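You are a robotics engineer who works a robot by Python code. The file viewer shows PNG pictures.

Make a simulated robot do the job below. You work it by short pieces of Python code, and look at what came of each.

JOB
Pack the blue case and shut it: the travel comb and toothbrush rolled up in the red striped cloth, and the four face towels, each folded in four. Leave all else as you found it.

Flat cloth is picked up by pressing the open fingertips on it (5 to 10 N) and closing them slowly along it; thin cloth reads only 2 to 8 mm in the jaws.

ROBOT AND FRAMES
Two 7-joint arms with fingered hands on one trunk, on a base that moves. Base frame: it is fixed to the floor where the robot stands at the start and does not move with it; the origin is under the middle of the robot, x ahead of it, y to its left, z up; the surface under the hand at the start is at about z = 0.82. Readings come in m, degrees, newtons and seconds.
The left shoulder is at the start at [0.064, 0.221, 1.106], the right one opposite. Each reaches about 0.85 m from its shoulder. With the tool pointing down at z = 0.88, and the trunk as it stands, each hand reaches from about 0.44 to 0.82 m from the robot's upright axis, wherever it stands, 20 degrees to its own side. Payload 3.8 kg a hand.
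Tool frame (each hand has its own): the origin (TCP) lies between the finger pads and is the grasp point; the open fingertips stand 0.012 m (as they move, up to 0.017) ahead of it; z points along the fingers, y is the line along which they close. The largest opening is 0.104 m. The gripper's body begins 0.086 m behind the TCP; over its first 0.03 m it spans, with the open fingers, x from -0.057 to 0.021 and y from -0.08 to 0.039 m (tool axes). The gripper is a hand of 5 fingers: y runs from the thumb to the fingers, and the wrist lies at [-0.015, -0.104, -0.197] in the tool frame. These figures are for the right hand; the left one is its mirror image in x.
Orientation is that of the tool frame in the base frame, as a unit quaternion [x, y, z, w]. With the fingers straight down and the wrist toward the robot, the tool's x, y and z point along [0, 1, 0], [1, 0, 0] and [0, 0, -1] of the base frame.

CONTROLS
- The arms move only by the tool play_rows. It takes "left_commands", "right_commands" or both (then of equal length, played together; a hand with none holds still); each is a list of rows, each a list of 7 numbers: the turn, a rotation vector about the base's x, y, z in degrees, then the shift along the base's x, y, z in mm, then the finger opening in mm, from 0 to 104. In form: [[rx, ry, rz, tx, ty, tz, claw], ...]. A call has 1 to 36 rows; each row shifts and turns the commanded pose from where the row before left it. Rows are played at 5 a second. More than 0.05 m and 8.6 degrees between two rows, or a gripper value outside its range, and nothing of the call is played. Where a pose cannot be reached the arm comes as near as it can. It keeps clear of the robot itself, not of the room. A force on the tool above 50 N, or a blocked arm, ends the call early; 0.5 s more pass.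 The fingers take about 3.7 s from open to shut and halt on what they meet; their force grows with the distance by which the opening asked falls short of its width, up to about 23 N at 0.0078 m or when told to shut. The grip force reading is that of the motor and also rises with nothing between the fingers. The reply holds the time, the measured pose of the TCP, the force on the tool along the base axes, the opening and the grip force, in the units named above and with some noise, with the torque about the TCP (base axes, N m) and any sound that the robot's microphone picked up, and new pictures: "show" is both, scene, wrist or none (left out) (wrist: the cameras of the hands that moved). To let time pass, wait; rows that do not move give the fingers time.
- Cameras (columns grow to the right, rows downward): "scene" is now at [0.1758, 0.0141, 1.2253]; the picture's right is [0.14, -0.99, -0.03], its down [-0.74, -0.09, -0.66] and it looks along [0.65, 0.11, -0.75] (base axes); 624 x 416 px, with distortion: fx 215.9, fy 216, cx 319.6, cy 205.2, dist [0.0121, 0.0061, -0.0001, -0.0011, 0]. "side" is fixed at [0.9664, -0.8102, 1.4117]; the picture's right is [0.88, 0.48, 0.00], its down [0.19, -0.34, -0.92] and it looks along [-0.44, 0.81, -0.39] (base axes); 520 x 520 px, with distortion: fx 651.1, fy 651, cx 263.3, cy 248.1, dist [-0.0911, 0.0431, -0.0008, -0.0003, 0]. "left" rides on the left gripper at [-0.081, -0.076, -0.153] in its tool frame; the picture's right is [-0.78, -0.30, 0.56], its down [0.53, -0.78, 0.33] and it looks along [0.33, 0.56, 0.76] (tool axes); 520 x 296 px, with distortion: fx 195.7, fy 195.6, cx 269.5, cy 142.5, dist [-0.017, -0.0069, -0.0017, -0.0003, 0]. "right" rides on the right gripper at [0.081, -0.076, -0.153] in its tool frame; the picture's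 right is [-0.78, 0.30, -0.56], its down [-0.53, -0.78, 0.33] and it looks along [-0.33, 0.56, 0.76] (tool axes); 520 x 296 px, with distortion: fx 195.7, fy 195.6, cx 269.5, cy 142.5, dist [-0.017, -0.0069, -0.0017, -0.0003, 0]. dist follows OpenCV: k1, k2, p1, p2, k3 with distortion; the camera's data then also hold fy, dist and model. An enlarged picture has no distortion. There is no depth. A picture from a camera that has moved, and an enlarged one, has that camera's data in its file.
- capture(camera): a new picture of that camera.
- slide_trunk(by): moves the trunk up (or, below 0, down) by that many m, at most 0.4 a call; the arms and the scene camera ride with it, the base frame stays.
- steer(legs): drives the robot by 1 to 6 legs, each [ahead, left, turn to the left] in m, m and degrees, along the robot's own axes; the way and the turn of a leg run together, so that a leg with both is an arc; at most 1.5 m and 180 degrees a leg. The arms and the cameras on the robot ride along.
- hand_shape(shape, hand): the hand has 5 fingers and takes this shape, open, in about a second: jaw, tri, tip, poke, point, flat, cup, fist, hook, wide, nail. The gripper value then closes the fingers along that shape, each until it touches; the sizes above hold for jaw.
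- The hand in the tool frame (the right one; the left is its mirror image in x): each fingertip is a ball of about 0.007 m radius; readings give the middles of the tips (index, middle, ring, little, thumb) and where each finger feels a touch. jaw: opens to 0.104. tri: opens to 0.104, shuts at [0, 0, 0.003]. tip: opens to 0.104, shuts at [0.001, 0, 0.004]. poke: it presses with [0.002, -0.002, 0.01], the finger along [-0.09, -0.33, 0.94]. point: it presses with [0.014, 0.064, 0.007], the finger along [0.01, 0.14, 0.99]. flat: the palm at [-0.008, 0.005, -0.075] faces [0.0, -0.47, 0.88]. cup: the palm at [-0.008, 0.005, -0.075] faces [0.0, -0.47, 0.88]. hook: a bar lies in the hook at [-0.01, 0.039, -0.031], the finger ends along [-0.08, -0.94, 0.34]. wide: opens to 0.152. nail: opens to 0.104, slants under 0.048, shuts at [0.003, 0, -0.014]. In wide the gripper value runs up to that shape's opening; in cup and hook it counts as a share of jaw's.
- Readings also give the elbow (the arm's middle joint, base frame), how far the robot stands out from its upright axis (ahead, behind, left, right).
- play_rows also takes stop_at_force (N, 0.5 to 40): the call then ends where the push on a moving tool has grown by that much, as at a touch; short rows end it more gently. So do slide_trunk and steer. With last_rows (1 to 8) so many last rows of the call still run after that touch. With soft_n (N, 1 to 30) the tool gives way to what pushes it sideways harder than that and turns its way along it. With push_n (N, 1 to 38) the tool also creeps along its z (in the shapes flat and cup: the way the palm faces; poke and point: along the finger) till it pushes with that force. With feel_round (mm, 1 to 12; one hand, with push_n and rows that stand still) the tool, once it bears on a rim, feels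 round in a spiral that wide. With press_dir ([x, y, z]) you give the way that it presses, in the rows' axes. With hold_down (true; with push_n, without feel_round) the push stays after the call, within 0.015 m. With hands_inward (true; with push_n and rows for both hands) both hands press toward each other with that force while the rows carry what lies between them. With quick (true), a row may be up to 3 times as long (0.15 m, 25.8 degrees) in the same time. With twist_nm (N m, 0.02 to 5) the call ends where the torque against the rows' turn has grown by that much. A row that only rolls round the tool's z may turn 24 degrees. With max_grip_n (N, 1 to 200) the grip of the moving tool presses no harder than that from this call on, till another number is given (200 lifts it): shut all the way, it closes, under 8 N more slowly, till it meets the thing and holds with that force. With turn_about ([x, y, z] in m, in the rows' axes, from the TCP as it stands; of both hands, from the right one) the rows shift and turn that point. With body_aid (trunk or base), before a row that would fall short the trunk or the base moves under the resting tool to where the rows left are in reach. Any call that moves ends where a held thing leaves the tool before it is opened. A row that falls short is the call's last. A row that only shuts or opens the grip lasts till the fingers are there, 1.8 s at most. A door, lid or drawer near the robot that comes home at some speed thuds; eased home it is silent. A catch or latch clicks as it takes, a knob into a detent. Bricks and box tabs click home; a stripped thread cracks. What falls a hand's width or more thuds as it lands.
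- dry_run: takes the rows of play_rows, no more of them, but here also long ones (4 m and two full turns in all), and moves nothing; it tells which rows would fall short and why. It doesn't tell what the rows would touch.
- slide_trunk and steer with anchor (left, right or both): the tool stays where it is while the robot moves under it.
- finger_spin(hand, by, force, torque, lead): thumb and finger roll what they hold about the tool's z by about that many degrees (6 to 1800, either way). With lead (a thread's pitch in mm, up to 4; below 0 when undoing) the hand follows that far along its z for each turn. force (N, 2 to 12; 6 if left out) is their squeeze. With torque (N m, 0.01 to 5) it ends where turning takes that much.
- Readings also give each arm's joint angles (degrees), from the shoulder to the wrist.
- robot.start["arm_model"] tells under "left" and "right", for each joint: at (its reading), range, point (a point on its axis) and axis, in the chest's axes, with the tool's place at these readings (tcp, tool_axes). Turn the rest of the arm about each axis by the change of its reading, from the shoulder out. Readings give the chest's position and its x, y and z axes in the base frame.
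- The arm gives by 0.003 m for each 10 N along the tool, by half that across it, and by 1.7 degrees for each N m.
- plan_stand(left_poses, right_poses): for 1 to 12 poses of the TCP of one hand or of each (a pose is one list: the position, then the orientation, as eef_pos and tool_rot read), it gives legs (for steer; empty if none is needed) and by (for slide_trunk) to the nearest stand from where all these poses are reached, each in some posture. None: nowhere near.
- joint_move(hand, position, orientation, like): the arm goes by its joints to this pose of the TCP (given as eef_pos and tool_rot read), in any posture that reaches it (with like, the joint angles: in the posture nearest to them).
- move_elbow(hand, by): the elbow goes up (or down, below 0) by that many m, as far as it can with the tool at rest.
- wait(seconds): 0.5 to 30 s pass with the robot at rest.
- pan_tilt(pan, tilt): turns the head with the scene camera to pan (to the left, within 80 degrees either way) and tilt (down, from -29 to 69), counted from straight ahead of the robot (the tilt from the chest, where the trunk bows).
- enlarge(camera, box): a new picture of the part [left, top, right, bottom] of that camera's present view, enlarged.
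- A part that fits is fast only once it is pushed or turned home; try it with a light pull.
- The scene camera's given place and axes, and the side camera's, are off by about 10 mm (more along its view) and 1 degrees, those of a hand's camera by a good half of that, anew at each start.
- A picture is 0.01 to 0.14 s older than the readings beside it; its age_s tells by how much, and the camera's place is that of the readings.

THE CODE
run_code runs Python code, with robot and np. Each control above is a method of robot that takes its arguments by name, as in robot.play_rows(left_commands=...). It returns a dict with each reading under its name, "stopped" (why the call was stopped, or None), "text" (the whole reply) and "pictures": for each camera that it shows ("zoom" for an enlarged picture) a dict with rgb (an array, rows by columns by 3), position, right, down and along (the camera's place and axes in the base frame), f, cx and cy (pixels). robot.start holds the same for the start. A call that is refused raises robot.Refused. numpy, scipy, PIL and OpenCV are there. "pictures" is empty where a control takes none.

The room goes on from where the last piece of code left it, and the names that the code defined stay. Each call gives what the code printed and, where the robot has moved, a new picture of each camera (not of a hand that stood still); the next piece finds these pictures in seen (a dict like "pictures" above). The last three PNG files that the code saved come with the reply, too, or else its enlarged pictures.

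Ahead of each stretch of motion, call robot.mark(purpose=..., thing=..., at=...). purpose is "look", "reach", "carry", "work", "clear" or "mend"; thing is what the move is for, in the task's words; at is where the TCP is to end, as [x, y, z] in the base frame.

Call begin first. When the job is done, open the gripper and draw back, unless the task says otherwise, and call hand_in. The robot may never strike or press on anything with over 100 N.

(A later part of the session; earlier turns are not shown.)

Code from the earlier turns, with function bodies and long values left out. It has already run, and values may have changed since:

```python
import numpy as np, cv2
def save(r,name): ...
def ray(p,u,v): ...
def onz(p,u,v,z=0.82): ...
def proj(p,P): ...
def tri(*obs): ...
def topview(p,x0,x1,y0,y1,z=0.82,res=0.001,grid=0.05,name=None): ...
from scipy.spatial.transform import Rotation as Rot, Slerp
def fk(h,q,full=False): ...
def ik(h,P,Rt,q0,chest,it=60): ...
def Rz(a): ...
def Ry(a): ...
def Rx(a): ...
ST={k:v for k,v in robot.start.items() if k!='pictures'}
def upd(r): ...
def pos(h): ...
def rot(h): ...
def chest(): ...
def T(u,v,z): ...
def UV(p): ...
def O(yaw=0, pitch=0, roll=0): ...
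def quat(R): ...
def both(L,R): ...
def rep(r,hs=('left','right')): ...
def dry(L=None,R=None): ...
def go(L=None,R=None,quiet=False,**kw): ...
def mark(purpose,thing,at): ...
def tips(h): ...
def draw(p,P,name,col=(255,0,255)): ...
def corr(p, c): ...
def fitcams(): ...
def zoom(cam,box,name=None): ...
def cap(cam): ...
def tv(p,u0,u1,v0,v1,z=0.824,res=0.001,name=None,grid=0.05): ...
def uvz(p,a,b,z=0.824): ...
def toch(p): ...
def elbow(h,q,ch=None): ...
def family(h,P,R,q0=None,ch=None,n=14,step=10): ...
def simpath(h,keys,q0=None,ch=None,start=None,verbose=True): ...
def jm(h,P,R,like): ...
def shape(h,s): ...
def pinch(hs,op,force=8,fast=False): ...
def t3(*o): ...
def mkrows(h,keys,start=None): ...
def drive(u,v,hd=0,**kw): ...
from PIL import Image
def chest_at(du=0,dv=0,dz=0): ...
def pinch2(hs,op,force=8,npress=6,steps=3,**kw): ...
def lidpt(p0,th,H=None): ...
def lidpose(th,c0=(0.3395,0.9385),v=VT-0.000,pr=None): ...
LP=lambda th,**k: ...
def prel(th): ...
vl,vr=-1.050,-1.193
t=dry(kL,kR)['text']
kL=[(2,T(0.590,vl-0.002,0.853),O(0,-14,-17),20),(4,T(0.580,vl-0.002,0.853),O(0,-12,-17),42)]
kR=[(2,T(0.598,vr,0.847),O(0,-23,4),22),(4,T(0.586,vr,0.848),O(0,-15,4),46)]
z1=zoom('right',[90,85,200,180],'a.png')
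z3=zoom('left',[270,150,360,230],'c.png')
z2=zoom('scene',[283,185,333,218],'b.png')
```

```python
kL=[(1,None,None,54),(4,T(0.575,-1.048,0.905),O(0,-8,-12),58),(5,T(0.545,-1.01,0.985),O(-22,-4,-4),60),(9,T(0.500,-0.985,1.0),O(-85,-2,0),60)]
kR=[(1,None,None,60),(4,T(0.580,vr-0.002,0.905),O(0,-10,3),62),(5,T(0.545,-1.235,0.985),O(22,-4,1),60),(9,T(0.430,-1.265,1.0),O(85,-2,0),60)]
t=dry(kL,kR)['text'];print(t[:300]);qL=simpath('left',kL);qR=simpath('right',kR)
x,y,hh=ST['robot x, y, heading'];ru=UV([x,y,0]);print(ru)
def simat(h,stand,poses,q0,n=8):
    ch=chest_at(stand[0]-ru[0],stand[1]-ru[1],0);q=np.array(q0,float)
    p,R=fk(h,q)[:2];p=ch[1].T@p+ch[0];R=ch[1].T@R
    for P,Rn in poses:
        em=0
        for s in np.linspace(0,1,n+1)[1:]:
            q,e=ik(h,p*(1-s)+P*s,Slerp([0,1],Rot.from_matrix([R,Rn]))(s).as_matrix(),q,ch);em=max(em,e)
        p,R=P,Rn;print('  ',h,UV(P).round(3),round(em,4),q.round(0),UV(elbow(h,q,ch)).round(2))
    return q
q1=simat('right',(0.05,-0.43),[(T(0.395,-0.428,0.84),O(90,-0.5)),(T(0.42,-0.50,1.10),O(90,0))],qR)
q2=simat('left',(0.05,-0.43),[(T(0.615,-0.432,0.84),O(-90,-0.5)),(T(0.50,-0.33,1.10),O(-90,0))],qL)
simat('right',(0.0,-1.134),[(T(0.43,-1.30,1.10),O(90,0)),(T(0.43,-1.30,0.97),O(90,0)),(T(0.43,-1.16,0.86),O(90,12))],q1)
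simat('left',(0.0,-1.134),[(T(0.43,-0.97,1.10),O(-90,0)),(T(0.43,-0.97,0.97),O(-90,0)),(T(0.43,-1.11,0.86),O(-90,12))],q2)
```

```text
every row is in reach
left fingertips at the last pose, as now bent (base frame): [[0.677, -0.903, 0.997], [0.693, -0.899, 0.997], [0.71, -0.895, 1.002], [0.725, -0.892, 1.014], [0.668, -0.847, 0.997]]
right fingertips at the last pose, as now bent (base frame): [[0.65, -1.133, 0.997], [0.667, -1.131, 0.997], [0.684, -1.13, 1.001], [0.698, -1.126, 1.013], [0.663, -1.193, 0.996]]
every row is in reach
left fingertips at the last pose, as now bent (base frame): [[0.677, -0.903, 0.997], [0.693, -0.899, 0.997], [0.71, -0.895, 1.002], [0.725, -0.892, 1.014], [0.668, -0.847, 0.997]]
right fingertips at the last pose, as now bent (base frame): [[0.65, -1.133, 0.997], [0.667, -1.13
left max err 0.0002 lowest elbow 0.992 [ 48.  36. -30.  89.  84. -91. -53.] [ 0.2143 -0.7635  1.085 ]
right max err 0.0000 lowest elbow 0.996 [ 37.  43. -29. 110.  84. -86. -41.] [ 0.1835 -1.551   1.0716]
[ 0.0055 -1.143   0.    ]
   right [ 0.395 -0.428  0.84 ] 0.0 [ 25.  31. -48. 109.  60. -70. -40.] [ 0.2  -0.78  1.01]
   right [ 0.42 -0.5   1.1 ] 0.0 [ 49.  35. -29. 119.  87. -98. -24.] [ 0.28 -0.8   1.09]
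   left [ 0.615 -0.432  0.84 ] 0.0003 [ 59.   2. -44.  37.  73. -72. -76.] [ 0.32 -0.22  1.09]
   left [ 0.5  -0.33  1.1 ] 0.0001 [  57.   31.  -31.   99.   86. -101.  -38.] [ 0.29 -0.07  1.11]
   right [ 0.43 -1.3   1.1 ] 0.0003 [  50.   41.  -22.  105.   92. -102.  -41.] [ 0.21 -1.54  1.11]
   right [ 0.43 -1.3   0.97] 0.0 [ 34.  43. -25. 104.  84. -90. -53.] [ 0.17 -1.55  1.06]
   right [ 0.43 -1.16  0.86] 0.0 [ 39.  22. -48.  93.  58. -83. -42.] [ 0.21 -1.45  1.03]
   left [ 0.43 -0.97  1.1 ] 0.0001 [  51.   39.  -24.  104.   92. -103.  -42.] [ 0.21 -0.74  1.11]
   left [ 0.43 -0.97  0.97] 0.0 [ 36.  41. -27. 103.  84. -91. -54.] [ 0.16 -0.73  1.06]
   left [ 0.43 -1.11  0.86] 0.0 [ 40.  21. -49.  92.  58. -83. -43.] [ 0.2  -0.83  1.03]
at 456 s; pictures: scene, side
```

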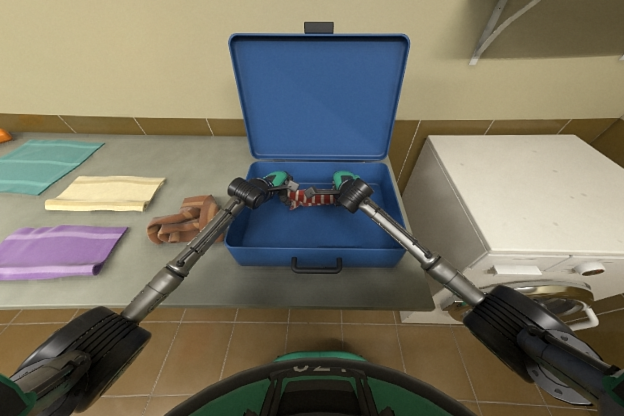

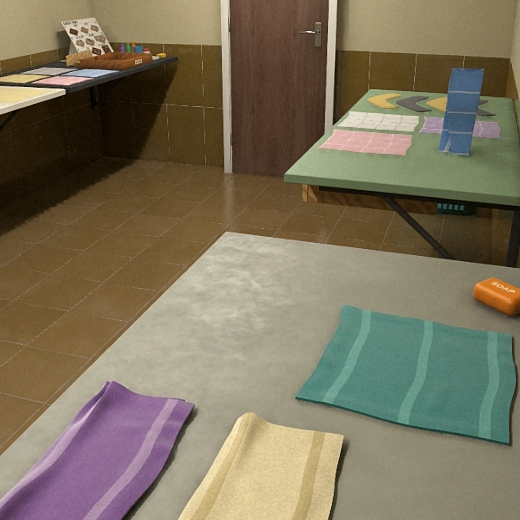

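```python
r=go(kL,kR,max_grip_n=200)
p=cap('scene');tv(p,0.33,0.70,-1.37,-0.90,z=0.84,res=0.0005,name='a.png')
z2=zoom('scene',[270,170,380,243],'b.png')
```

```text
t 463.8 stopped: None
  left uvz [ 0.5002 -0.9851  1.    ] ypr [-85.2  -2.   -0. ] F [0.2, -0.5, 0.1] open 0.0582 grip 0.1 q [47.5, 35.5, -30.1, 88.9, 83.6, -90.8, -53.4]
  right uvz [ 0.4301 -1.2651  1.    ] ypr [85.1 -2.3 -0. ] F [0.0, -0.5, -0.1] open 0.0605 grip 0.2 q [37.1, 42.4, -28.6, 109.9, 83.8, -85.7, -41.0]
   > left joints allow a turn about the tool's z of: [120.0, -210.0]
   > right joints allow a turn about the tool's z of: [110.0, -150.0]
at 464 s; pictures: scene, right, left, side, a.png, b.png
```

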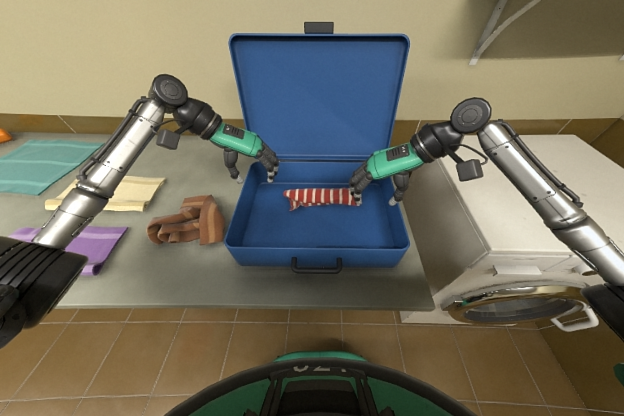

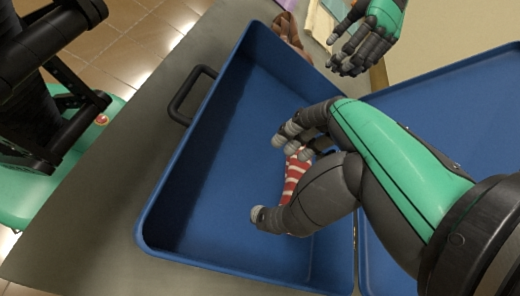

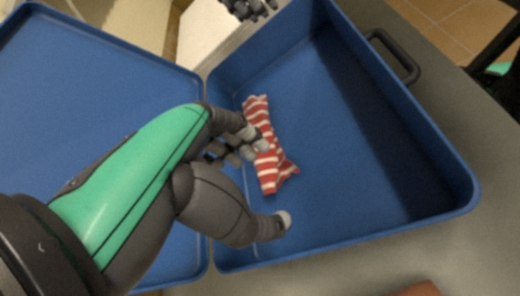

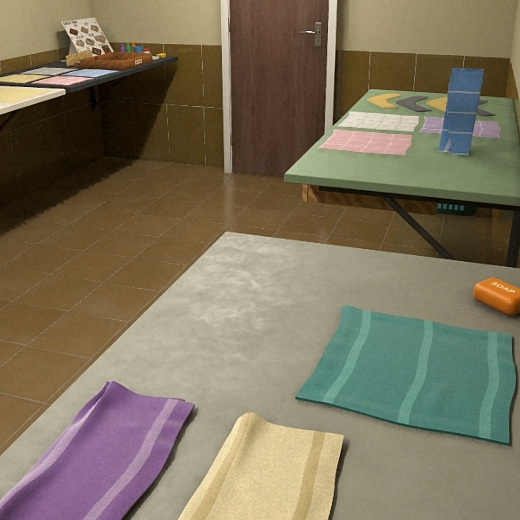

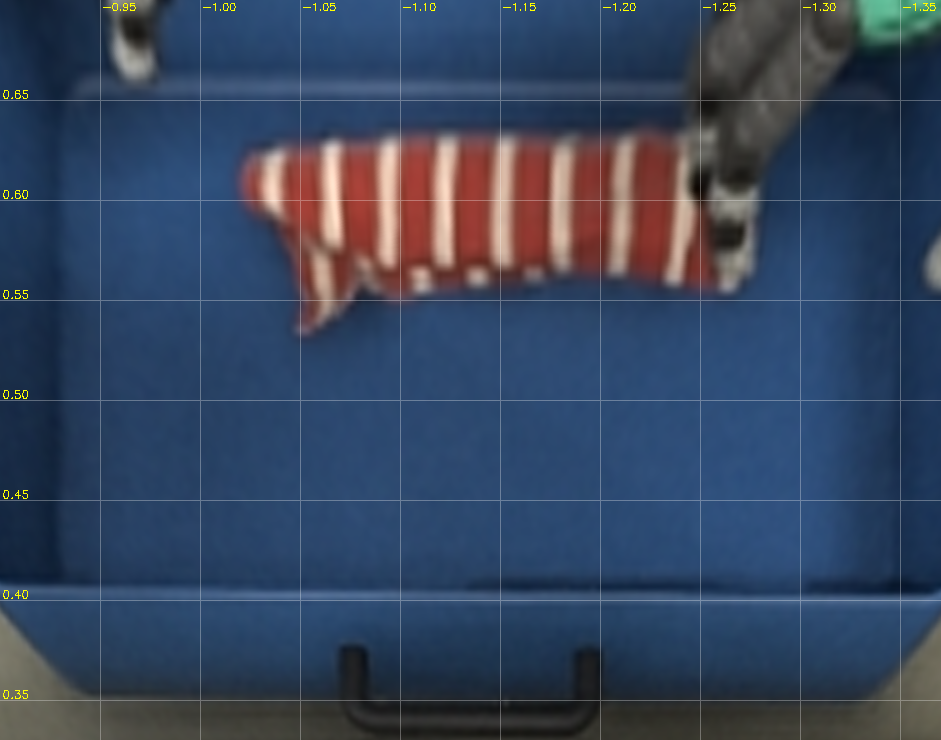

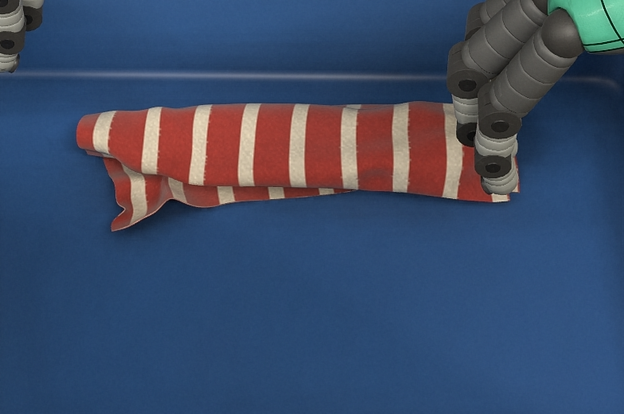

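```python
mark('reach','purple face towel',T(0.395,-0.428,0.842))
drive(0.05,-0.44,0)
p=cap('scene');tv(p,0.28,0.78,-0.68,-0.18,z=0.831,res=0.0005,name='a.png')
z=zoom('side',[0,350,200,520],'b.png')
```

```text
t 468.1 stopped: None
  left uvz [ 0.5491 -0.2931  1.0006] ypr [-86.1  -1.8  -0. ] F [-0.2, -0.5, 0.0] open 0.0582 grip 0.1 q [47.6, 35.5, -30.2, 89.0, 83.4, -90.9, -53.1]
  right uvz [ 0.4742 -0.5716  0.9998] ypr [83.9 -2.3  0.1] F [0.1, -0.2, 0.3] open 0.0605 grip 0.0 q [37.2, 42.3, -28.6, 109.8, 83.8, -85.8, -40.9]
robot uv [ 0.0496 -0.4452] hd -0.2 [0.56, 0.37, 0.46, 0.49]
at 468 s; pictures: scene, right, left, side, a.png, b.png
```

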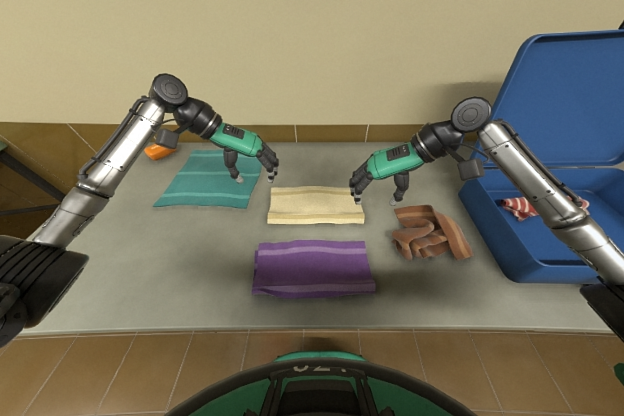

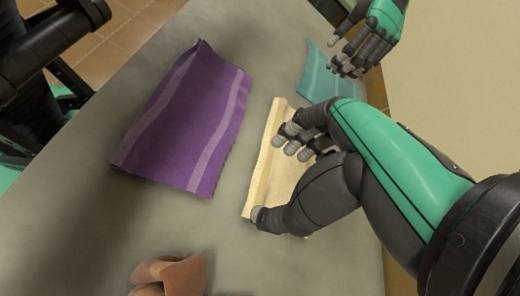

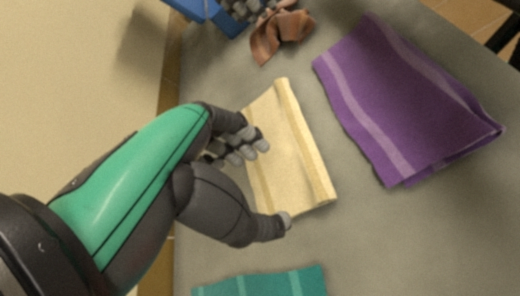

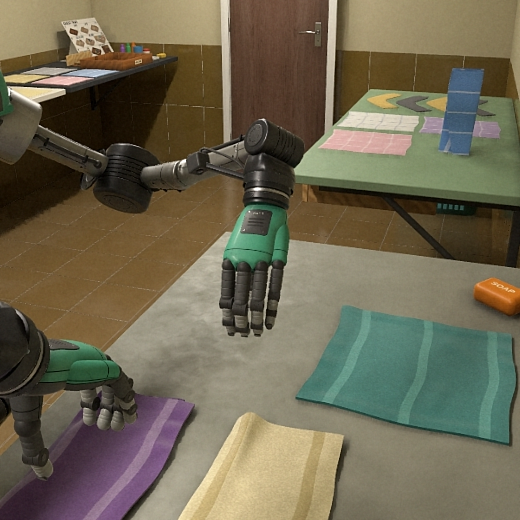

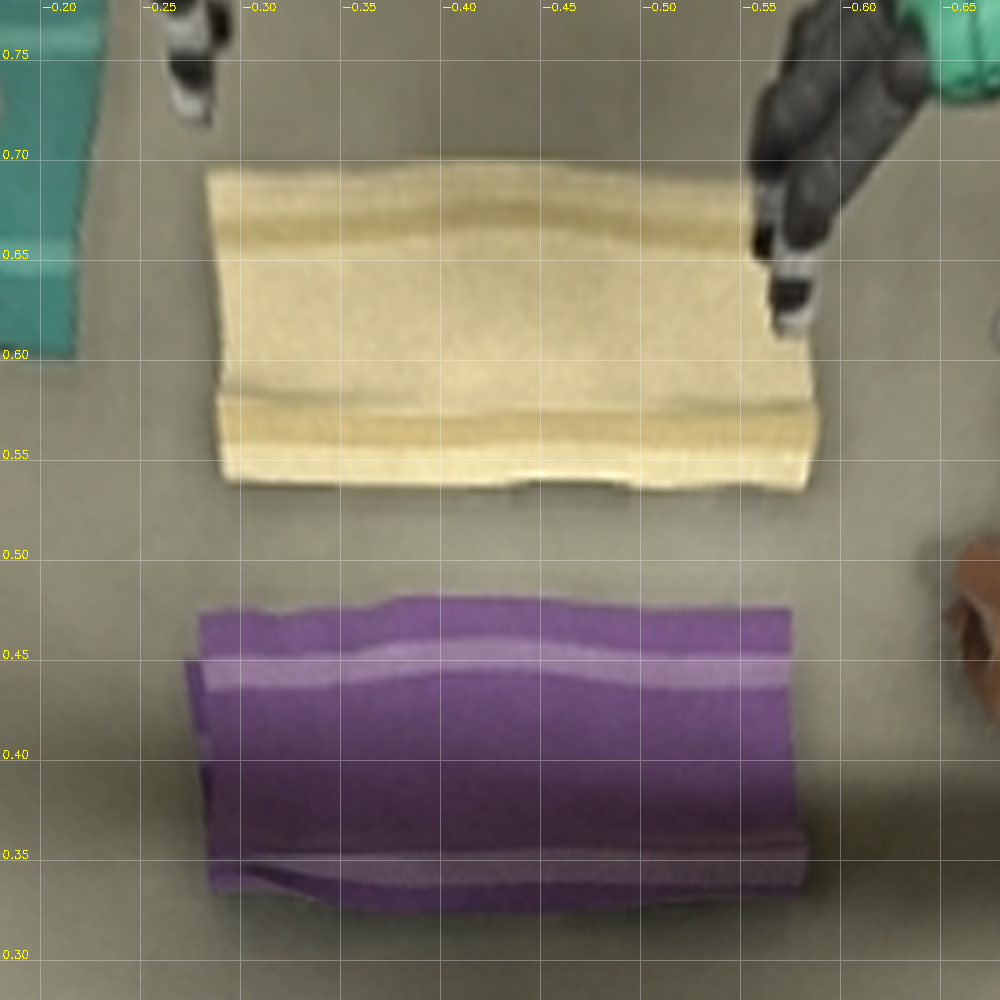

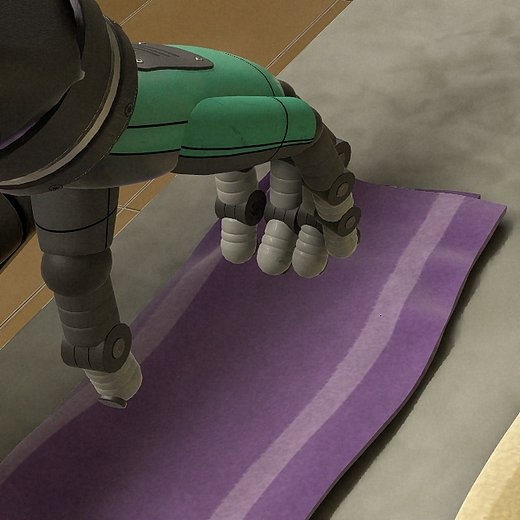

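```python
k=[(5,T(0.410,-0.455,0.915),O(89,-1),60),(3,T(0.391,-0.430,0.868),O(90,-0.5),60),(3,T(0.390,-0.429,0.840),None,60)]
t=dry(None,k)['text'];print(t[:100]);simpath('right',k)
if t.startswith('every row'):
    r=go(None,k)
    mark('work','purple face towel (second fold)',T(0.39,-0.429,0.838))
    r=pinch2(('right',),60,8,npress=5,steps=4)
    z1=zoom('right',[100,30,400,290],'a.png');z3=zoom('side',[0,370,200,520],'b.png');z2=zoom('scene',[240,220,400,320],'c.png')
```

```text
every row is in reach
right fingertips at the last pose, as now bent (base frame): [[0.45, -0.311, 0.836], [0.467, -0.308, 0.836], [0.484, -0.305, 0.84], [0.497, -0.3, 0.852], [0.471, -0.386, 0.837]]
every row is in reach
right fingertips at the last pose, as now bent (base frame): [[0.45, -0.311, 0
right max err 0.0002 lowest elbow 1.005 [ 26.  29. -51. 109.  59. -70. -39.] [ 0.1964 -0.788   1.0047]
t 470.8 stopped: None
  right uvz [ 0.3898 -0.4281  0.8404] ypr [89.9 -0.5  0.1] F [-0.5, -0.2, 1.0] open 0.0605 grip 0.1 q [26.5, 29.2, -50.8, 108.8, 59.3, -69.5, -38.4]
   > right joints allow a turn about the tool's z of: [110.0, -170.0]
t 472.3 stopped: None
  right uvz [ 0.3899 -0.4276  0.8375] ypr [90.  -0.6 -0.1] F [-0.4, -0.7, 7.6] open 0.0602 grip 0.0 q [26.3, 29.1, -50.9, 108.3, 59.3, -69.0, -38.9]
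   > left_mean force: [-0.15, -0.49, -0.08]
   > right_mean force: [-0.42, -0.56, 5.53]
   > right joints allow a turn about the tool's z of: [110.0, -170.0]
t 475.0 stopped: None
  right uvz [ 0.39   -0.4264  0.8374] ypr [90.  -0.9 -0.2] F [0.0, 1.0, 10.1] open 0.0131 grip 23.4 q [26.1, 29.1, -50.9, 108.3, 59.4, -68.6, -39.1]
   > left_mean force: [-0.14, -0.45, -0.09]
   > right_mean force: [-0.26, 0.77, 8.28]
   > right joints allow a turn about the tool's z of: [110.0, -170.0]
at 475 s; pictures: scene, right, side, a.png, b.png, c.png
```

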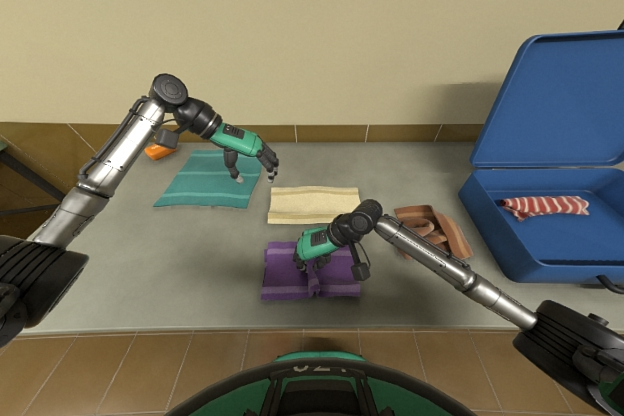

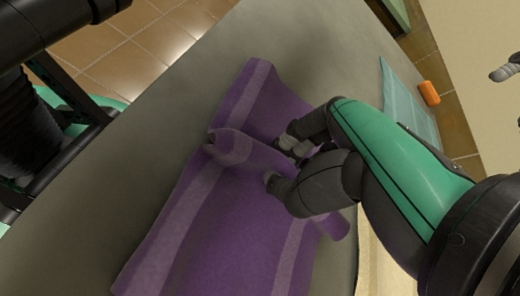

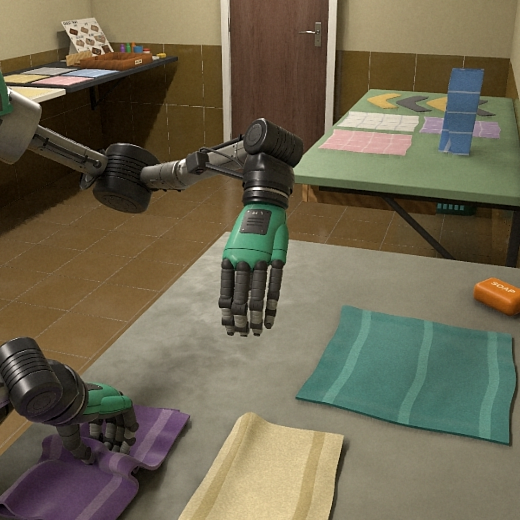

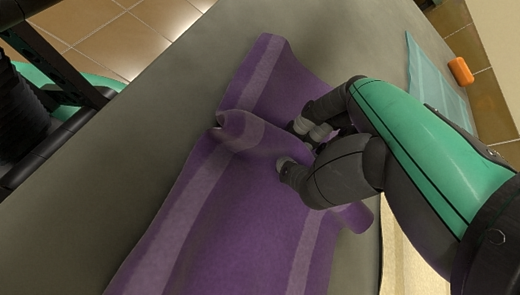

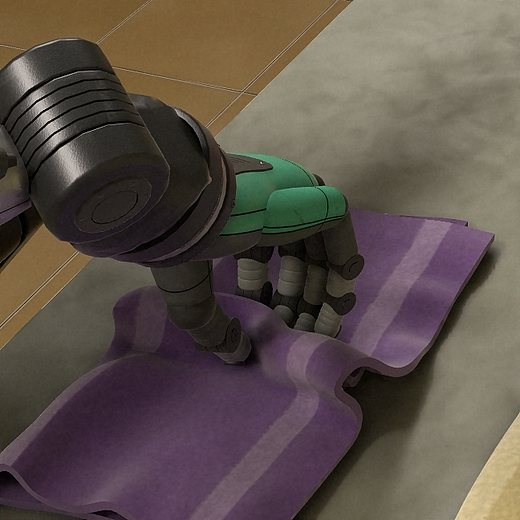

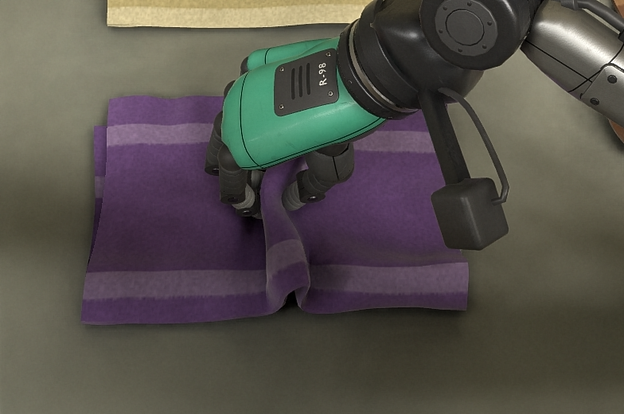

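```python
k=[(3,T(0.391,-0.428,0.865),O(90,-0.5),None),(7,T(0.400,-0.440,0.995),O(90,0),None)]
r=go(None,k)
z1=zoom('right',[100,30,400,290],'a.png');z3=zoom('side',[0,330,200,520],'b.png');z2=zoom('scene',[240,190,400,300],'c.png')
```

```text
t 477.6 stopped: None
  right uvz [ 0.4005 -0.4414  0.9913] ypr [90.1  0.5  0. ] F [0.1, -0.2, -0.4] open 0.0054 grip 23.1 q [39.8, 28.8, -43.1, 119.3, 69.8, -87.1, -25.3]
   > right joints allow a turn about the tool's z of: [90.0, -170.0]
at 478 s; pictures: scene, right, side, a.png, b.png, c.png
```

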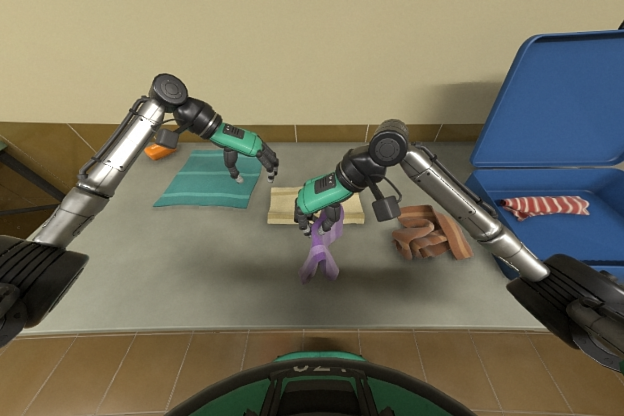

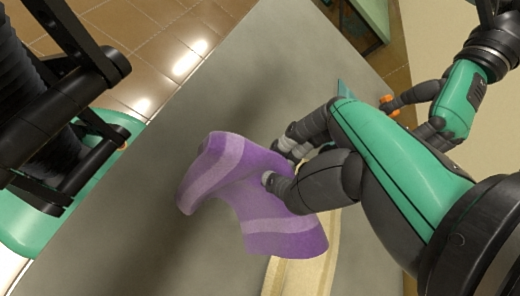

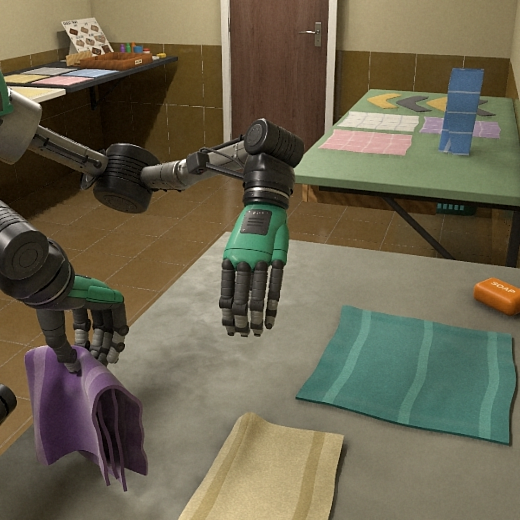

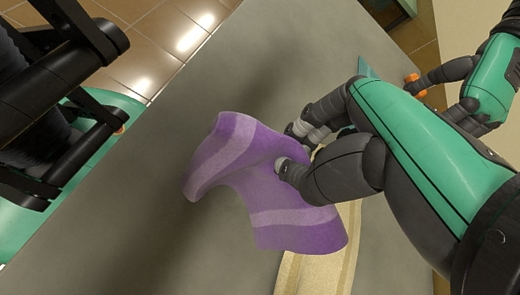

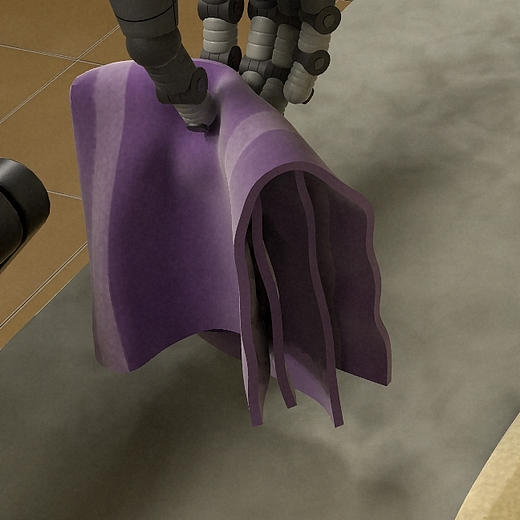

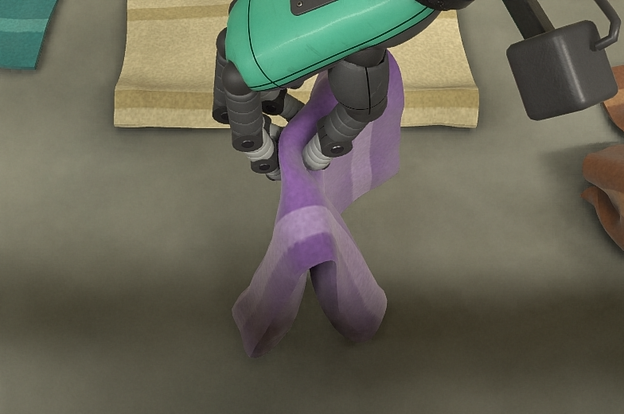

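```python
mark('reach','yellow face towel',T(0.603,-0.436,0.84))
kR=[(11,T(0.490,-0.612,1.105),O(90,3),None)]
kL=[(5,T(0.590,-0.385,0.930),O(-89,-1),60),(3,T(0.602,-0.432,0.870),O(-90,-0.5),60),(3,T(0.603,-0.436,0.840),None,60)]
t=dry(kL,kR)['text'];print(t[:100]);simpath('right',kR);simpath('left',kL)
if t.startswith('every row'):
    r=go(kL,kR)
    mark('work','yellow face towel (second fold)',T(0.603,-0.436,0.838))
    r=pinch2(('left',),60,8,npress=4,steps=4)
    z1=zoom('left',[120,30,420,290],'a.png');z3=zoom('side',[140,370,340,520],'b.png');z2=zoom('scene',[250,160,390,250],'c.png')
```

```text
every row is in reach
left fingertips at the last pose, as now bent (base frame): [[0.675, -0.352, 0.837], [0.691, -0.349, 0.837], [0.708, -0.347, 0.841], [0.723, -0.346, 0.853], [0.667, -0.279, 0.837]]
right fingertips at the last pose, as now bent (base frame): [[0.586, -0.497, 1.099], [0.604, -0.496, 1.099], [0.621, -0.5, 1.103], [0.636, -0.495, 1.116], [0.595, -0.516, 1.104]]
every row is in reach
left fingertips at the last pose, as now bent (base frame): [[0.675, -0.352, 0
right max err 0.0000 lowest elbow 1.048 [  54.   40.  -26.  102.   91. -104.  -41.] [ 0.2727 -0.8418  1.1176]
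left max err 0.0002 lowest elbow 1.074 [ 54.   8. -44.  49.  72. -73. -70.] [ 0.3158 -0.2042  1.0736]
t 480.8 stopped: None
  left uvz [ 0.6027 -0.4362  0.8407] ypr [-89.8  -0.6   0.2] F [-0.1, -0.8, 1.2] open 0.0582 grip 0.0 q [53.1, 7.9, -43.4, 49.8, 71.1, -72.9, -70.1]
  right uvz [ 0.4896 -0.6122  1.1044] ypr [90.1  3.1  0.1] F [-0.1, -0.2, -0.2] open 0.0051 grip 23.1 q [55.9, 41.8, -29.1, 102.0, 92.7, -102.3, -41.5]
   > left joints allow a turn about the tool's z of: [10.0, -160.0]
   > right joints allow a turn about the tool's z of: [220.0, -130.0]
t 482.0 stopped: None
  left uvz [ 0.6033 -0.4365  0.8381] ypr [-89.8  -0.7   0.3] F [-1.0, 0.2, 6.5] open 0.0589 grip 0.1 q [53.2, 7.5, -43.3, 48.9, 71.2, -72.5, -70.8]
   > left_mean force: [-0.81, -0.08, 4.57]
   > right_mean force: [0.02, -0.12, -0.19]
   > left joints allow a turn about the tool's z of: [10.0, -160.0]
t 484.6 stopped: None
  left uvz [ 0.6031 -0.4383  0.8381] ypr [-89.8  -0.8   0.4] F [0.3, -2.2, 9.3] open 0.0138 grip 22.9 q [53.1, 7.4, -43.2, 48.7, 71.3, -72.4, -71.0]
   > left_mean force: [0.06, -1.78, 7.82]
   > right_mean force: [0.01, -0.11, -0.19]
   > left joints allow a turn about the tool's z of: [10.0, -160.0]
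at 485 s; pictures: scene, right, left, side, a.png, b.png, c.png
```

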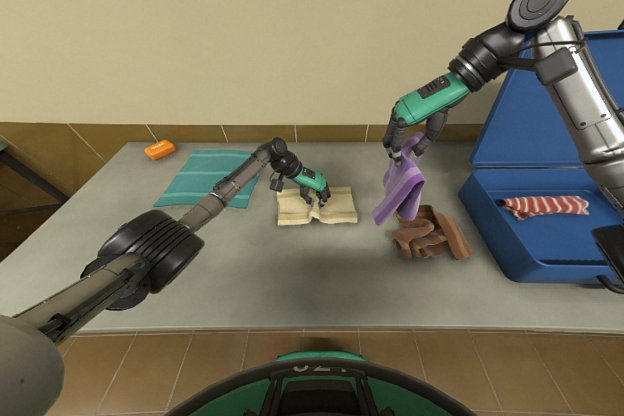

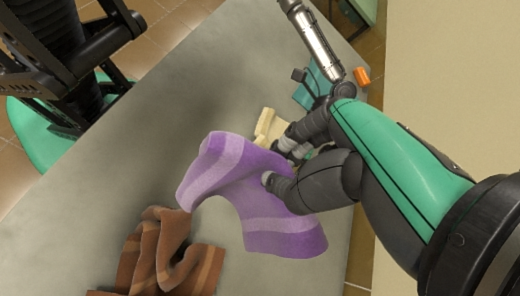

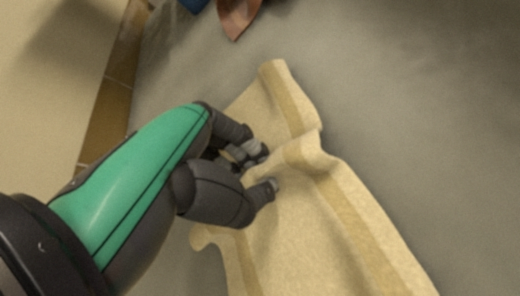

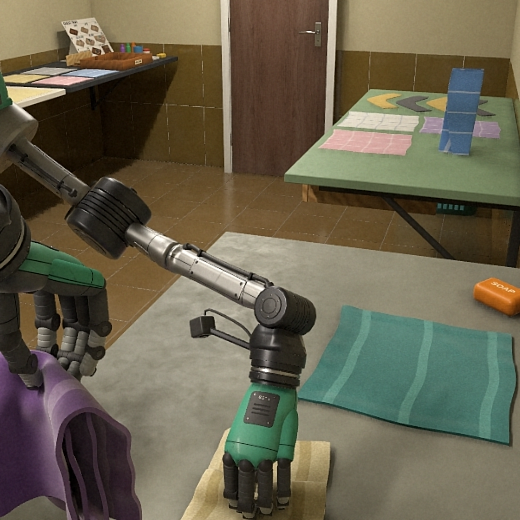

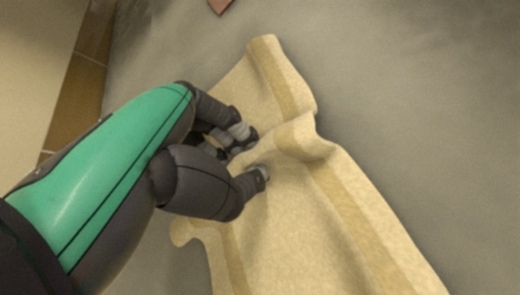

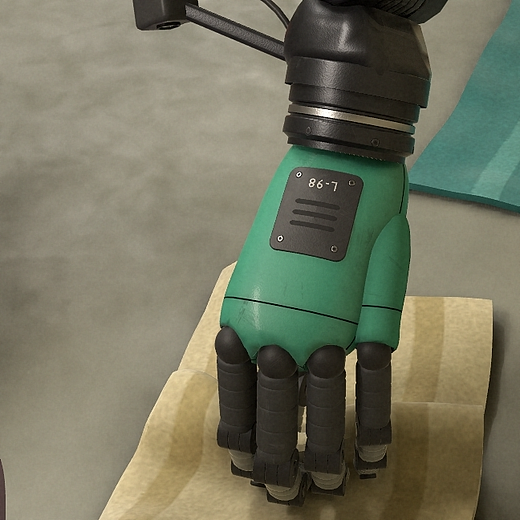

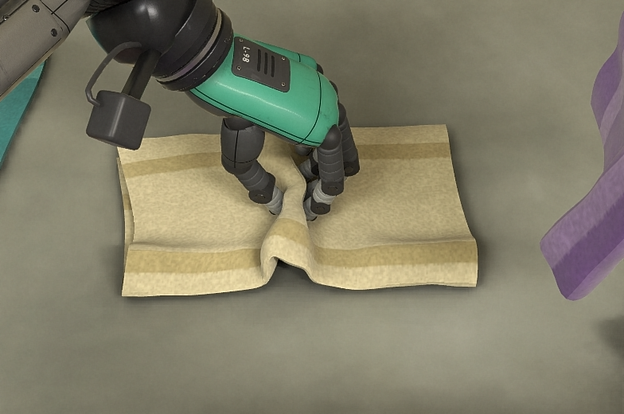

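```python
mark('carry','purple and yellow face towels',T(0.445,-1.16,0.86))
kL=[(3,T(0.602,-0.437,0.865),O(-90,-0.5),None),(7,T(0.580,-0.425,0.995),O(-90,0),None),(7,T(0.495,-0.300,1.105),O(-90,3),None)]
t=dry(kL,None)['text'];print(t[:100]);simpath('left',kL)
if t.startswith('every row'):
    r=go(kL,None)
    z1=zoom('left',[120,30,420,290],'a.png');z3=zoom('side',[0,230,290,520],'b.png');z2=zoom('scene',[200,100,450,266],'c.png')
```

```text
every row is in reach
left fingertips at the last pose, as now bent (base frame): [[0.538, -0.215, 1.095], [0.556, -0.212, 1.095], [0.571, -0.205, 1.098], [0.586, -0.204, 1.111], [0.539, -0.195, 1.1]]
every row is in reach
left fingertips at the last pose, as now bent (base frame): [[0.538, -0.215, 1
left max err 0.0002 lowest elbow 1.073 [  55.   35.  -27.  101.   87. -105.  -39.] [ 0.2857 -0.0652  1.112 ]
t 488.4 stopped: None
  left uvz [ 0.4944 -0.298   1.0997] ypr [-90.4   3.3  -0.4] F [-0.2, -0.5, -0.3] open 0.0054 grip 23.0 q [57.0, 39.5, -31.5, 101.4, 91.1, -101.1, -39.9]
   > left joints allow a turn about the tool's z of: [130.0, -220.0]
at 489 s; pictures: scene, left, side, a.png, b.png, c.png
```

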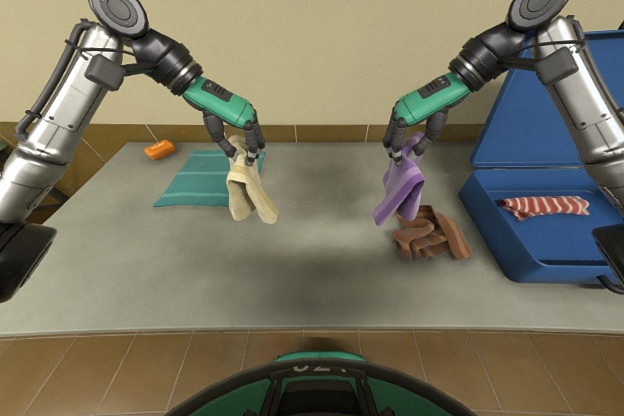

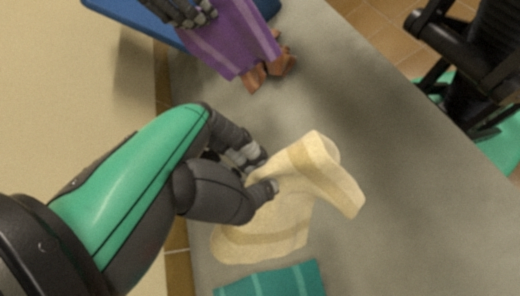

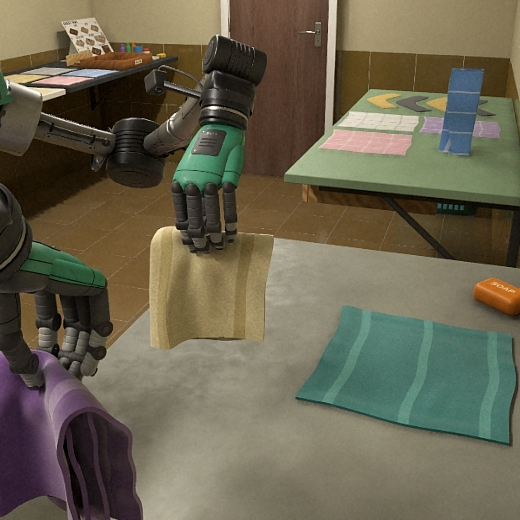

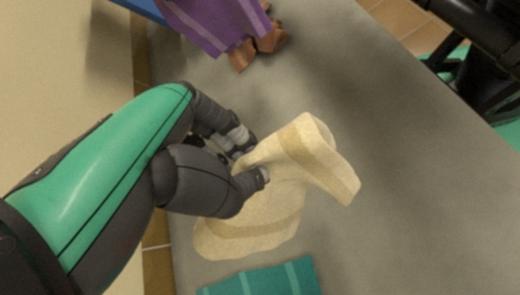

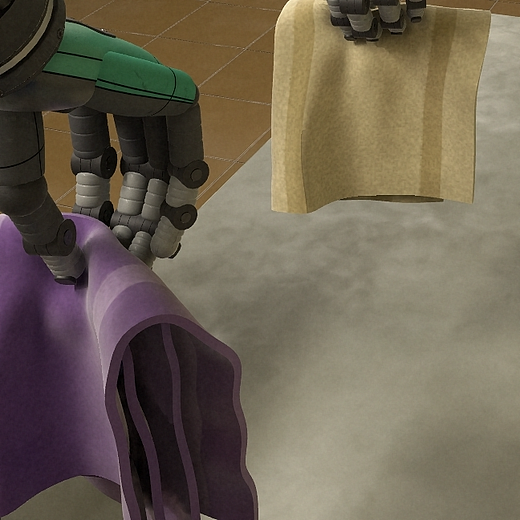

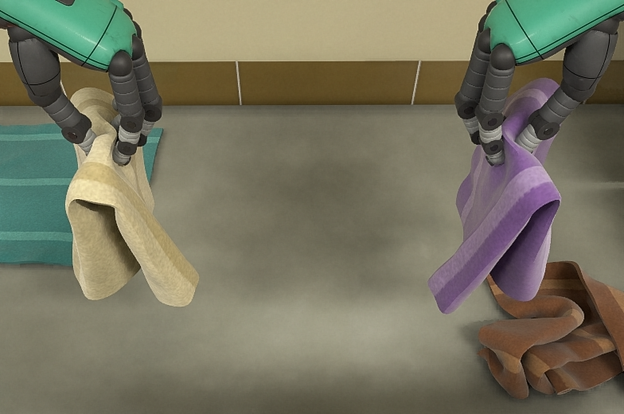

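```python
drive(0.0,-1.128,0)
p=cap('scene');tv(p,0.28,0.78,-1.42,-0.85,z=0.927,res=0.0007,name='a.png')
```

```text
t 496.3 stopped: None
  left uvz [ 0.4444 -0.9693  1.0992] ypr [-89.8   3.3  -0.5] F [-0.3, -0.4, -0.6] open 0.0051 grip 23.0 q [57.1, 39.5, -31.5, 101.3, 91.1, -101.2, -39.9]
  right uvz [ 0.4424 -1.2836  1.1044] ypr [90.7  3.2  0.1] F [0.1, 0.2, -0.3] open 0.0051 grip 23.2 q [55.9, 41.8, -29.1, 102.1, 92.6, -102.3, -41.4]
robot uv [ 0.0005 -1.1208] hd 0.2 [0.51, 0.36, 0.48, 0.48]
at 496 s; pictures: scene, right, left, side, a.png
```

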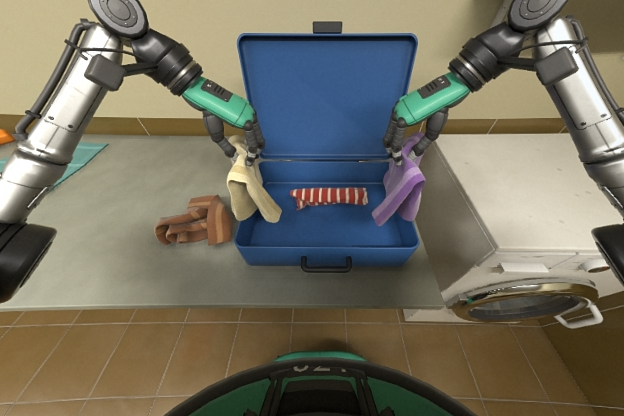

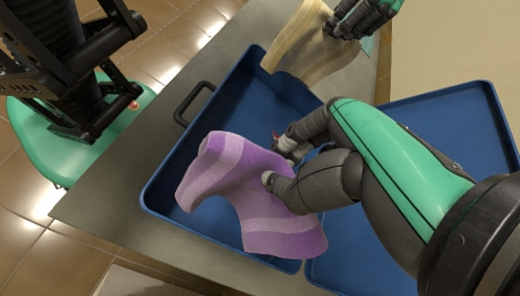

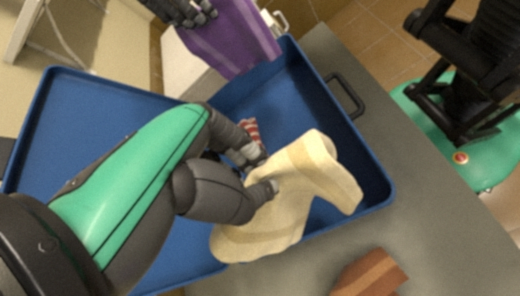

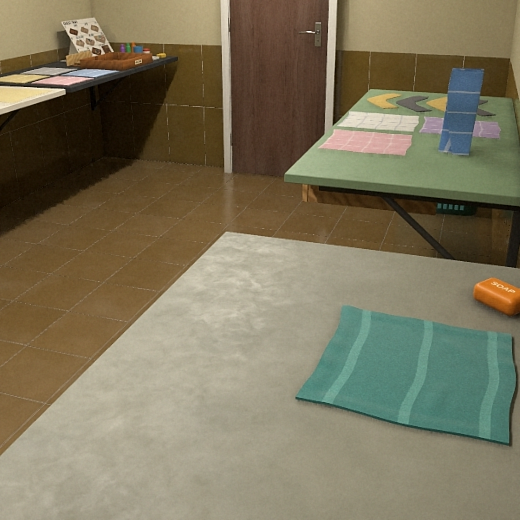

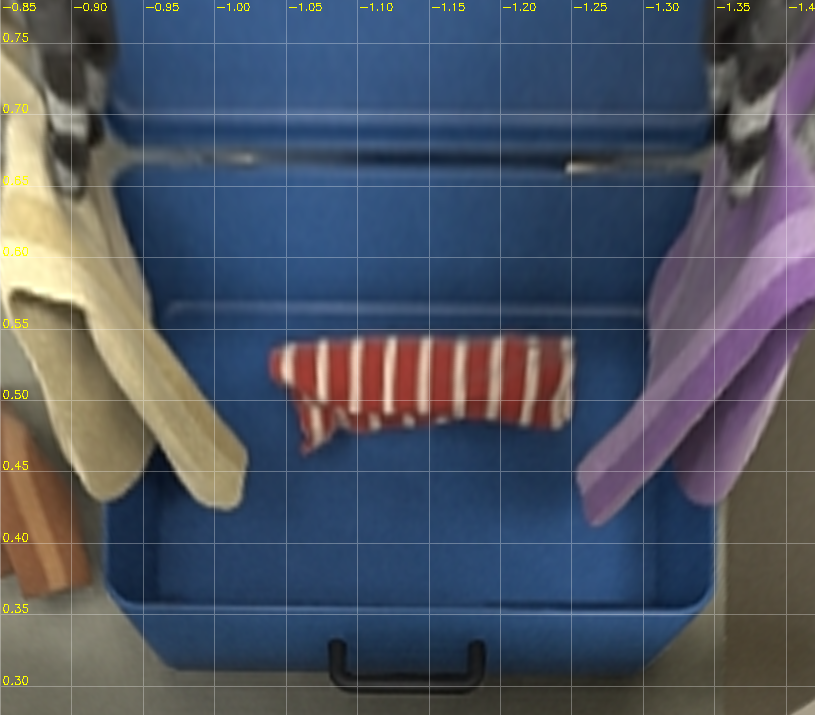

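```python
mark('carry','purple face towel',T(0.442,-1.15,0.86))
U=0.442
kR=[(4,T(U,-1.266,1.035),O(90,5),None),(4,T(U,-1.260,0.978),O(90,12),None),(4,T(U,-1.222,0.940),O(90,20),None),(4,T(U,-1.178,0.895),O(90,24),None),(4,T(U,-1.150,0.864),O(90,25),None)]
t=dry(None,kR)['text'];print(t[:100]);simpath('right',kR)
if t.startswith('every row'):
    r=go(None,kR)
    z1=zoom('right',[100,30,400,290],'a.png');z2=zoom('scene',[290,170,430,263],'b.png');z3=zoom('left',[130,0,330,150],'c.png')
```

```text
every row is in reach
right fingertips at the last pose, as now bent (base frame): [[0.641, -1.038, 0.854], [0.659, -1.038, 0.855], [0.675, -1.039, 0.862], [0.689, -1.03, 0.873], [0.648, -1.054, 0.866]]
every row is in reach
right fingertips at the last pose, as now bent (base frame): [[0.641, -1.038, 
right max err 0.0003 lowest elbow 1.059 [ 50.  19. -59.  87.  56. -89. -36.] [ 0.2452 -1.412   1.0587]
t 501.0 stopped: None
  right uvz [ 0.4412 -1.1505  0.8641] ypr [89.9 24.9  0. ] F [0.1, -0.4, -0.2] open 0.0042 grip 23.1 q [49.3, 19.4, -58.8, 87.6, 55.3, -88.8, -35.9]
   > right joints allow a turn about the tool's z of: [130.0, -80.0]
at 501 s; pictures: scene, right, side, a.png, b.png, c.png
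```

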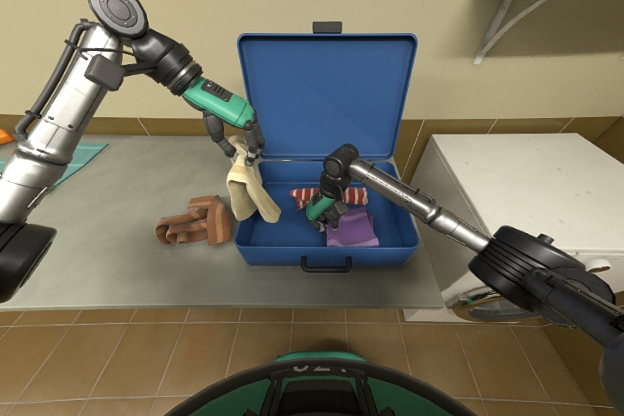

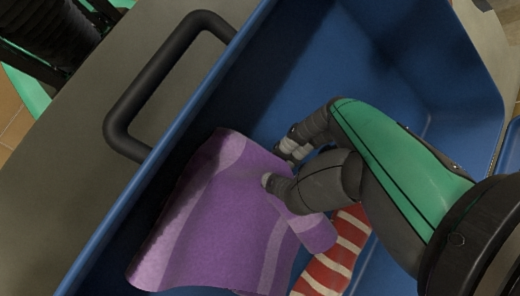

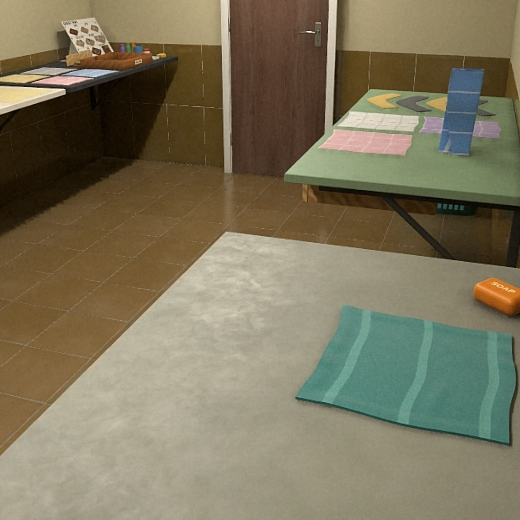

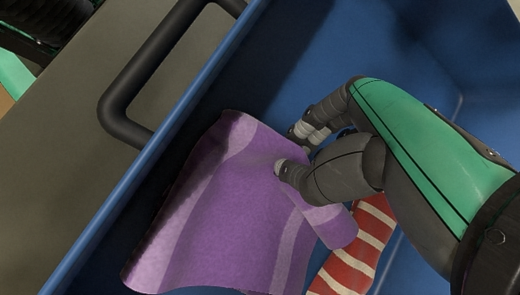

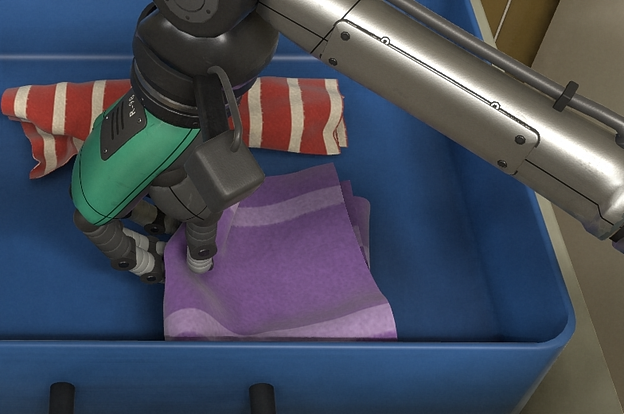

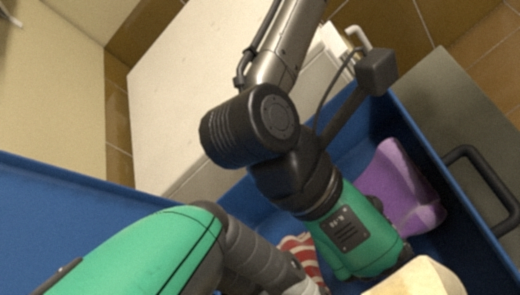

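```python
r=go(None,[(3,T(U,-1.182,0.857),O(90,25),None)],quiet=True)
mark('clear','purple face towel',T(0.44,-1.30,1.02))
kR=[(1,None,None,26),(2,T(U,-1.176,0.862),O(90,20),44),(4,T(U,-1.172,0.925),O(90,10),56),(6,T(0.43,-1.30,1.02),O(70,0),60)]
t=dry(None,kR)['text'];print(t[:100]);simpath('right',kR)
r=go(None,kR)
z1=zoom('right',[100,0,400,290],'a.png');z2=zoom('scene',[290,170,430,263],'b.png');z3=zoom('left',[130,0,330,150],'c.png')
```

```text
every row is in reach
right fingertips at the last pose, as now bent (base frame): [[0.664, -1.184, 1.014], [0.679, -1.19, 1.015], [0.695, -1.198, 1.018], [0.709, -1.199, 1.031], [0.663, -1.204, 1.018]]
every row is in reach
right fingertips at the last pose, as now bent (base frame): [[0.664, -1.184, 
right max err 0.0003 lowest elbow 1.054 [ 34.  53. -23. 114.  84. -82. -30.] [ 0.1479 -1.5642  1.0962]
t 505.8 stopped: None
  right uvz [ 0.4296 -1.3011  1.0198] ypr [70.1  0.2  0.1] F [0.1, -0.3, -0.1] open 0.0592 grip 0.0 q [33.6, 52.4, -22.5, 114.5, 84.1, -82.6, -30.4]
   > right joints allow a turn about the tool's z of: [190.0, -160.0]
at 506 s; pictures: scene, right, side, a.png, b.png, c.png
```

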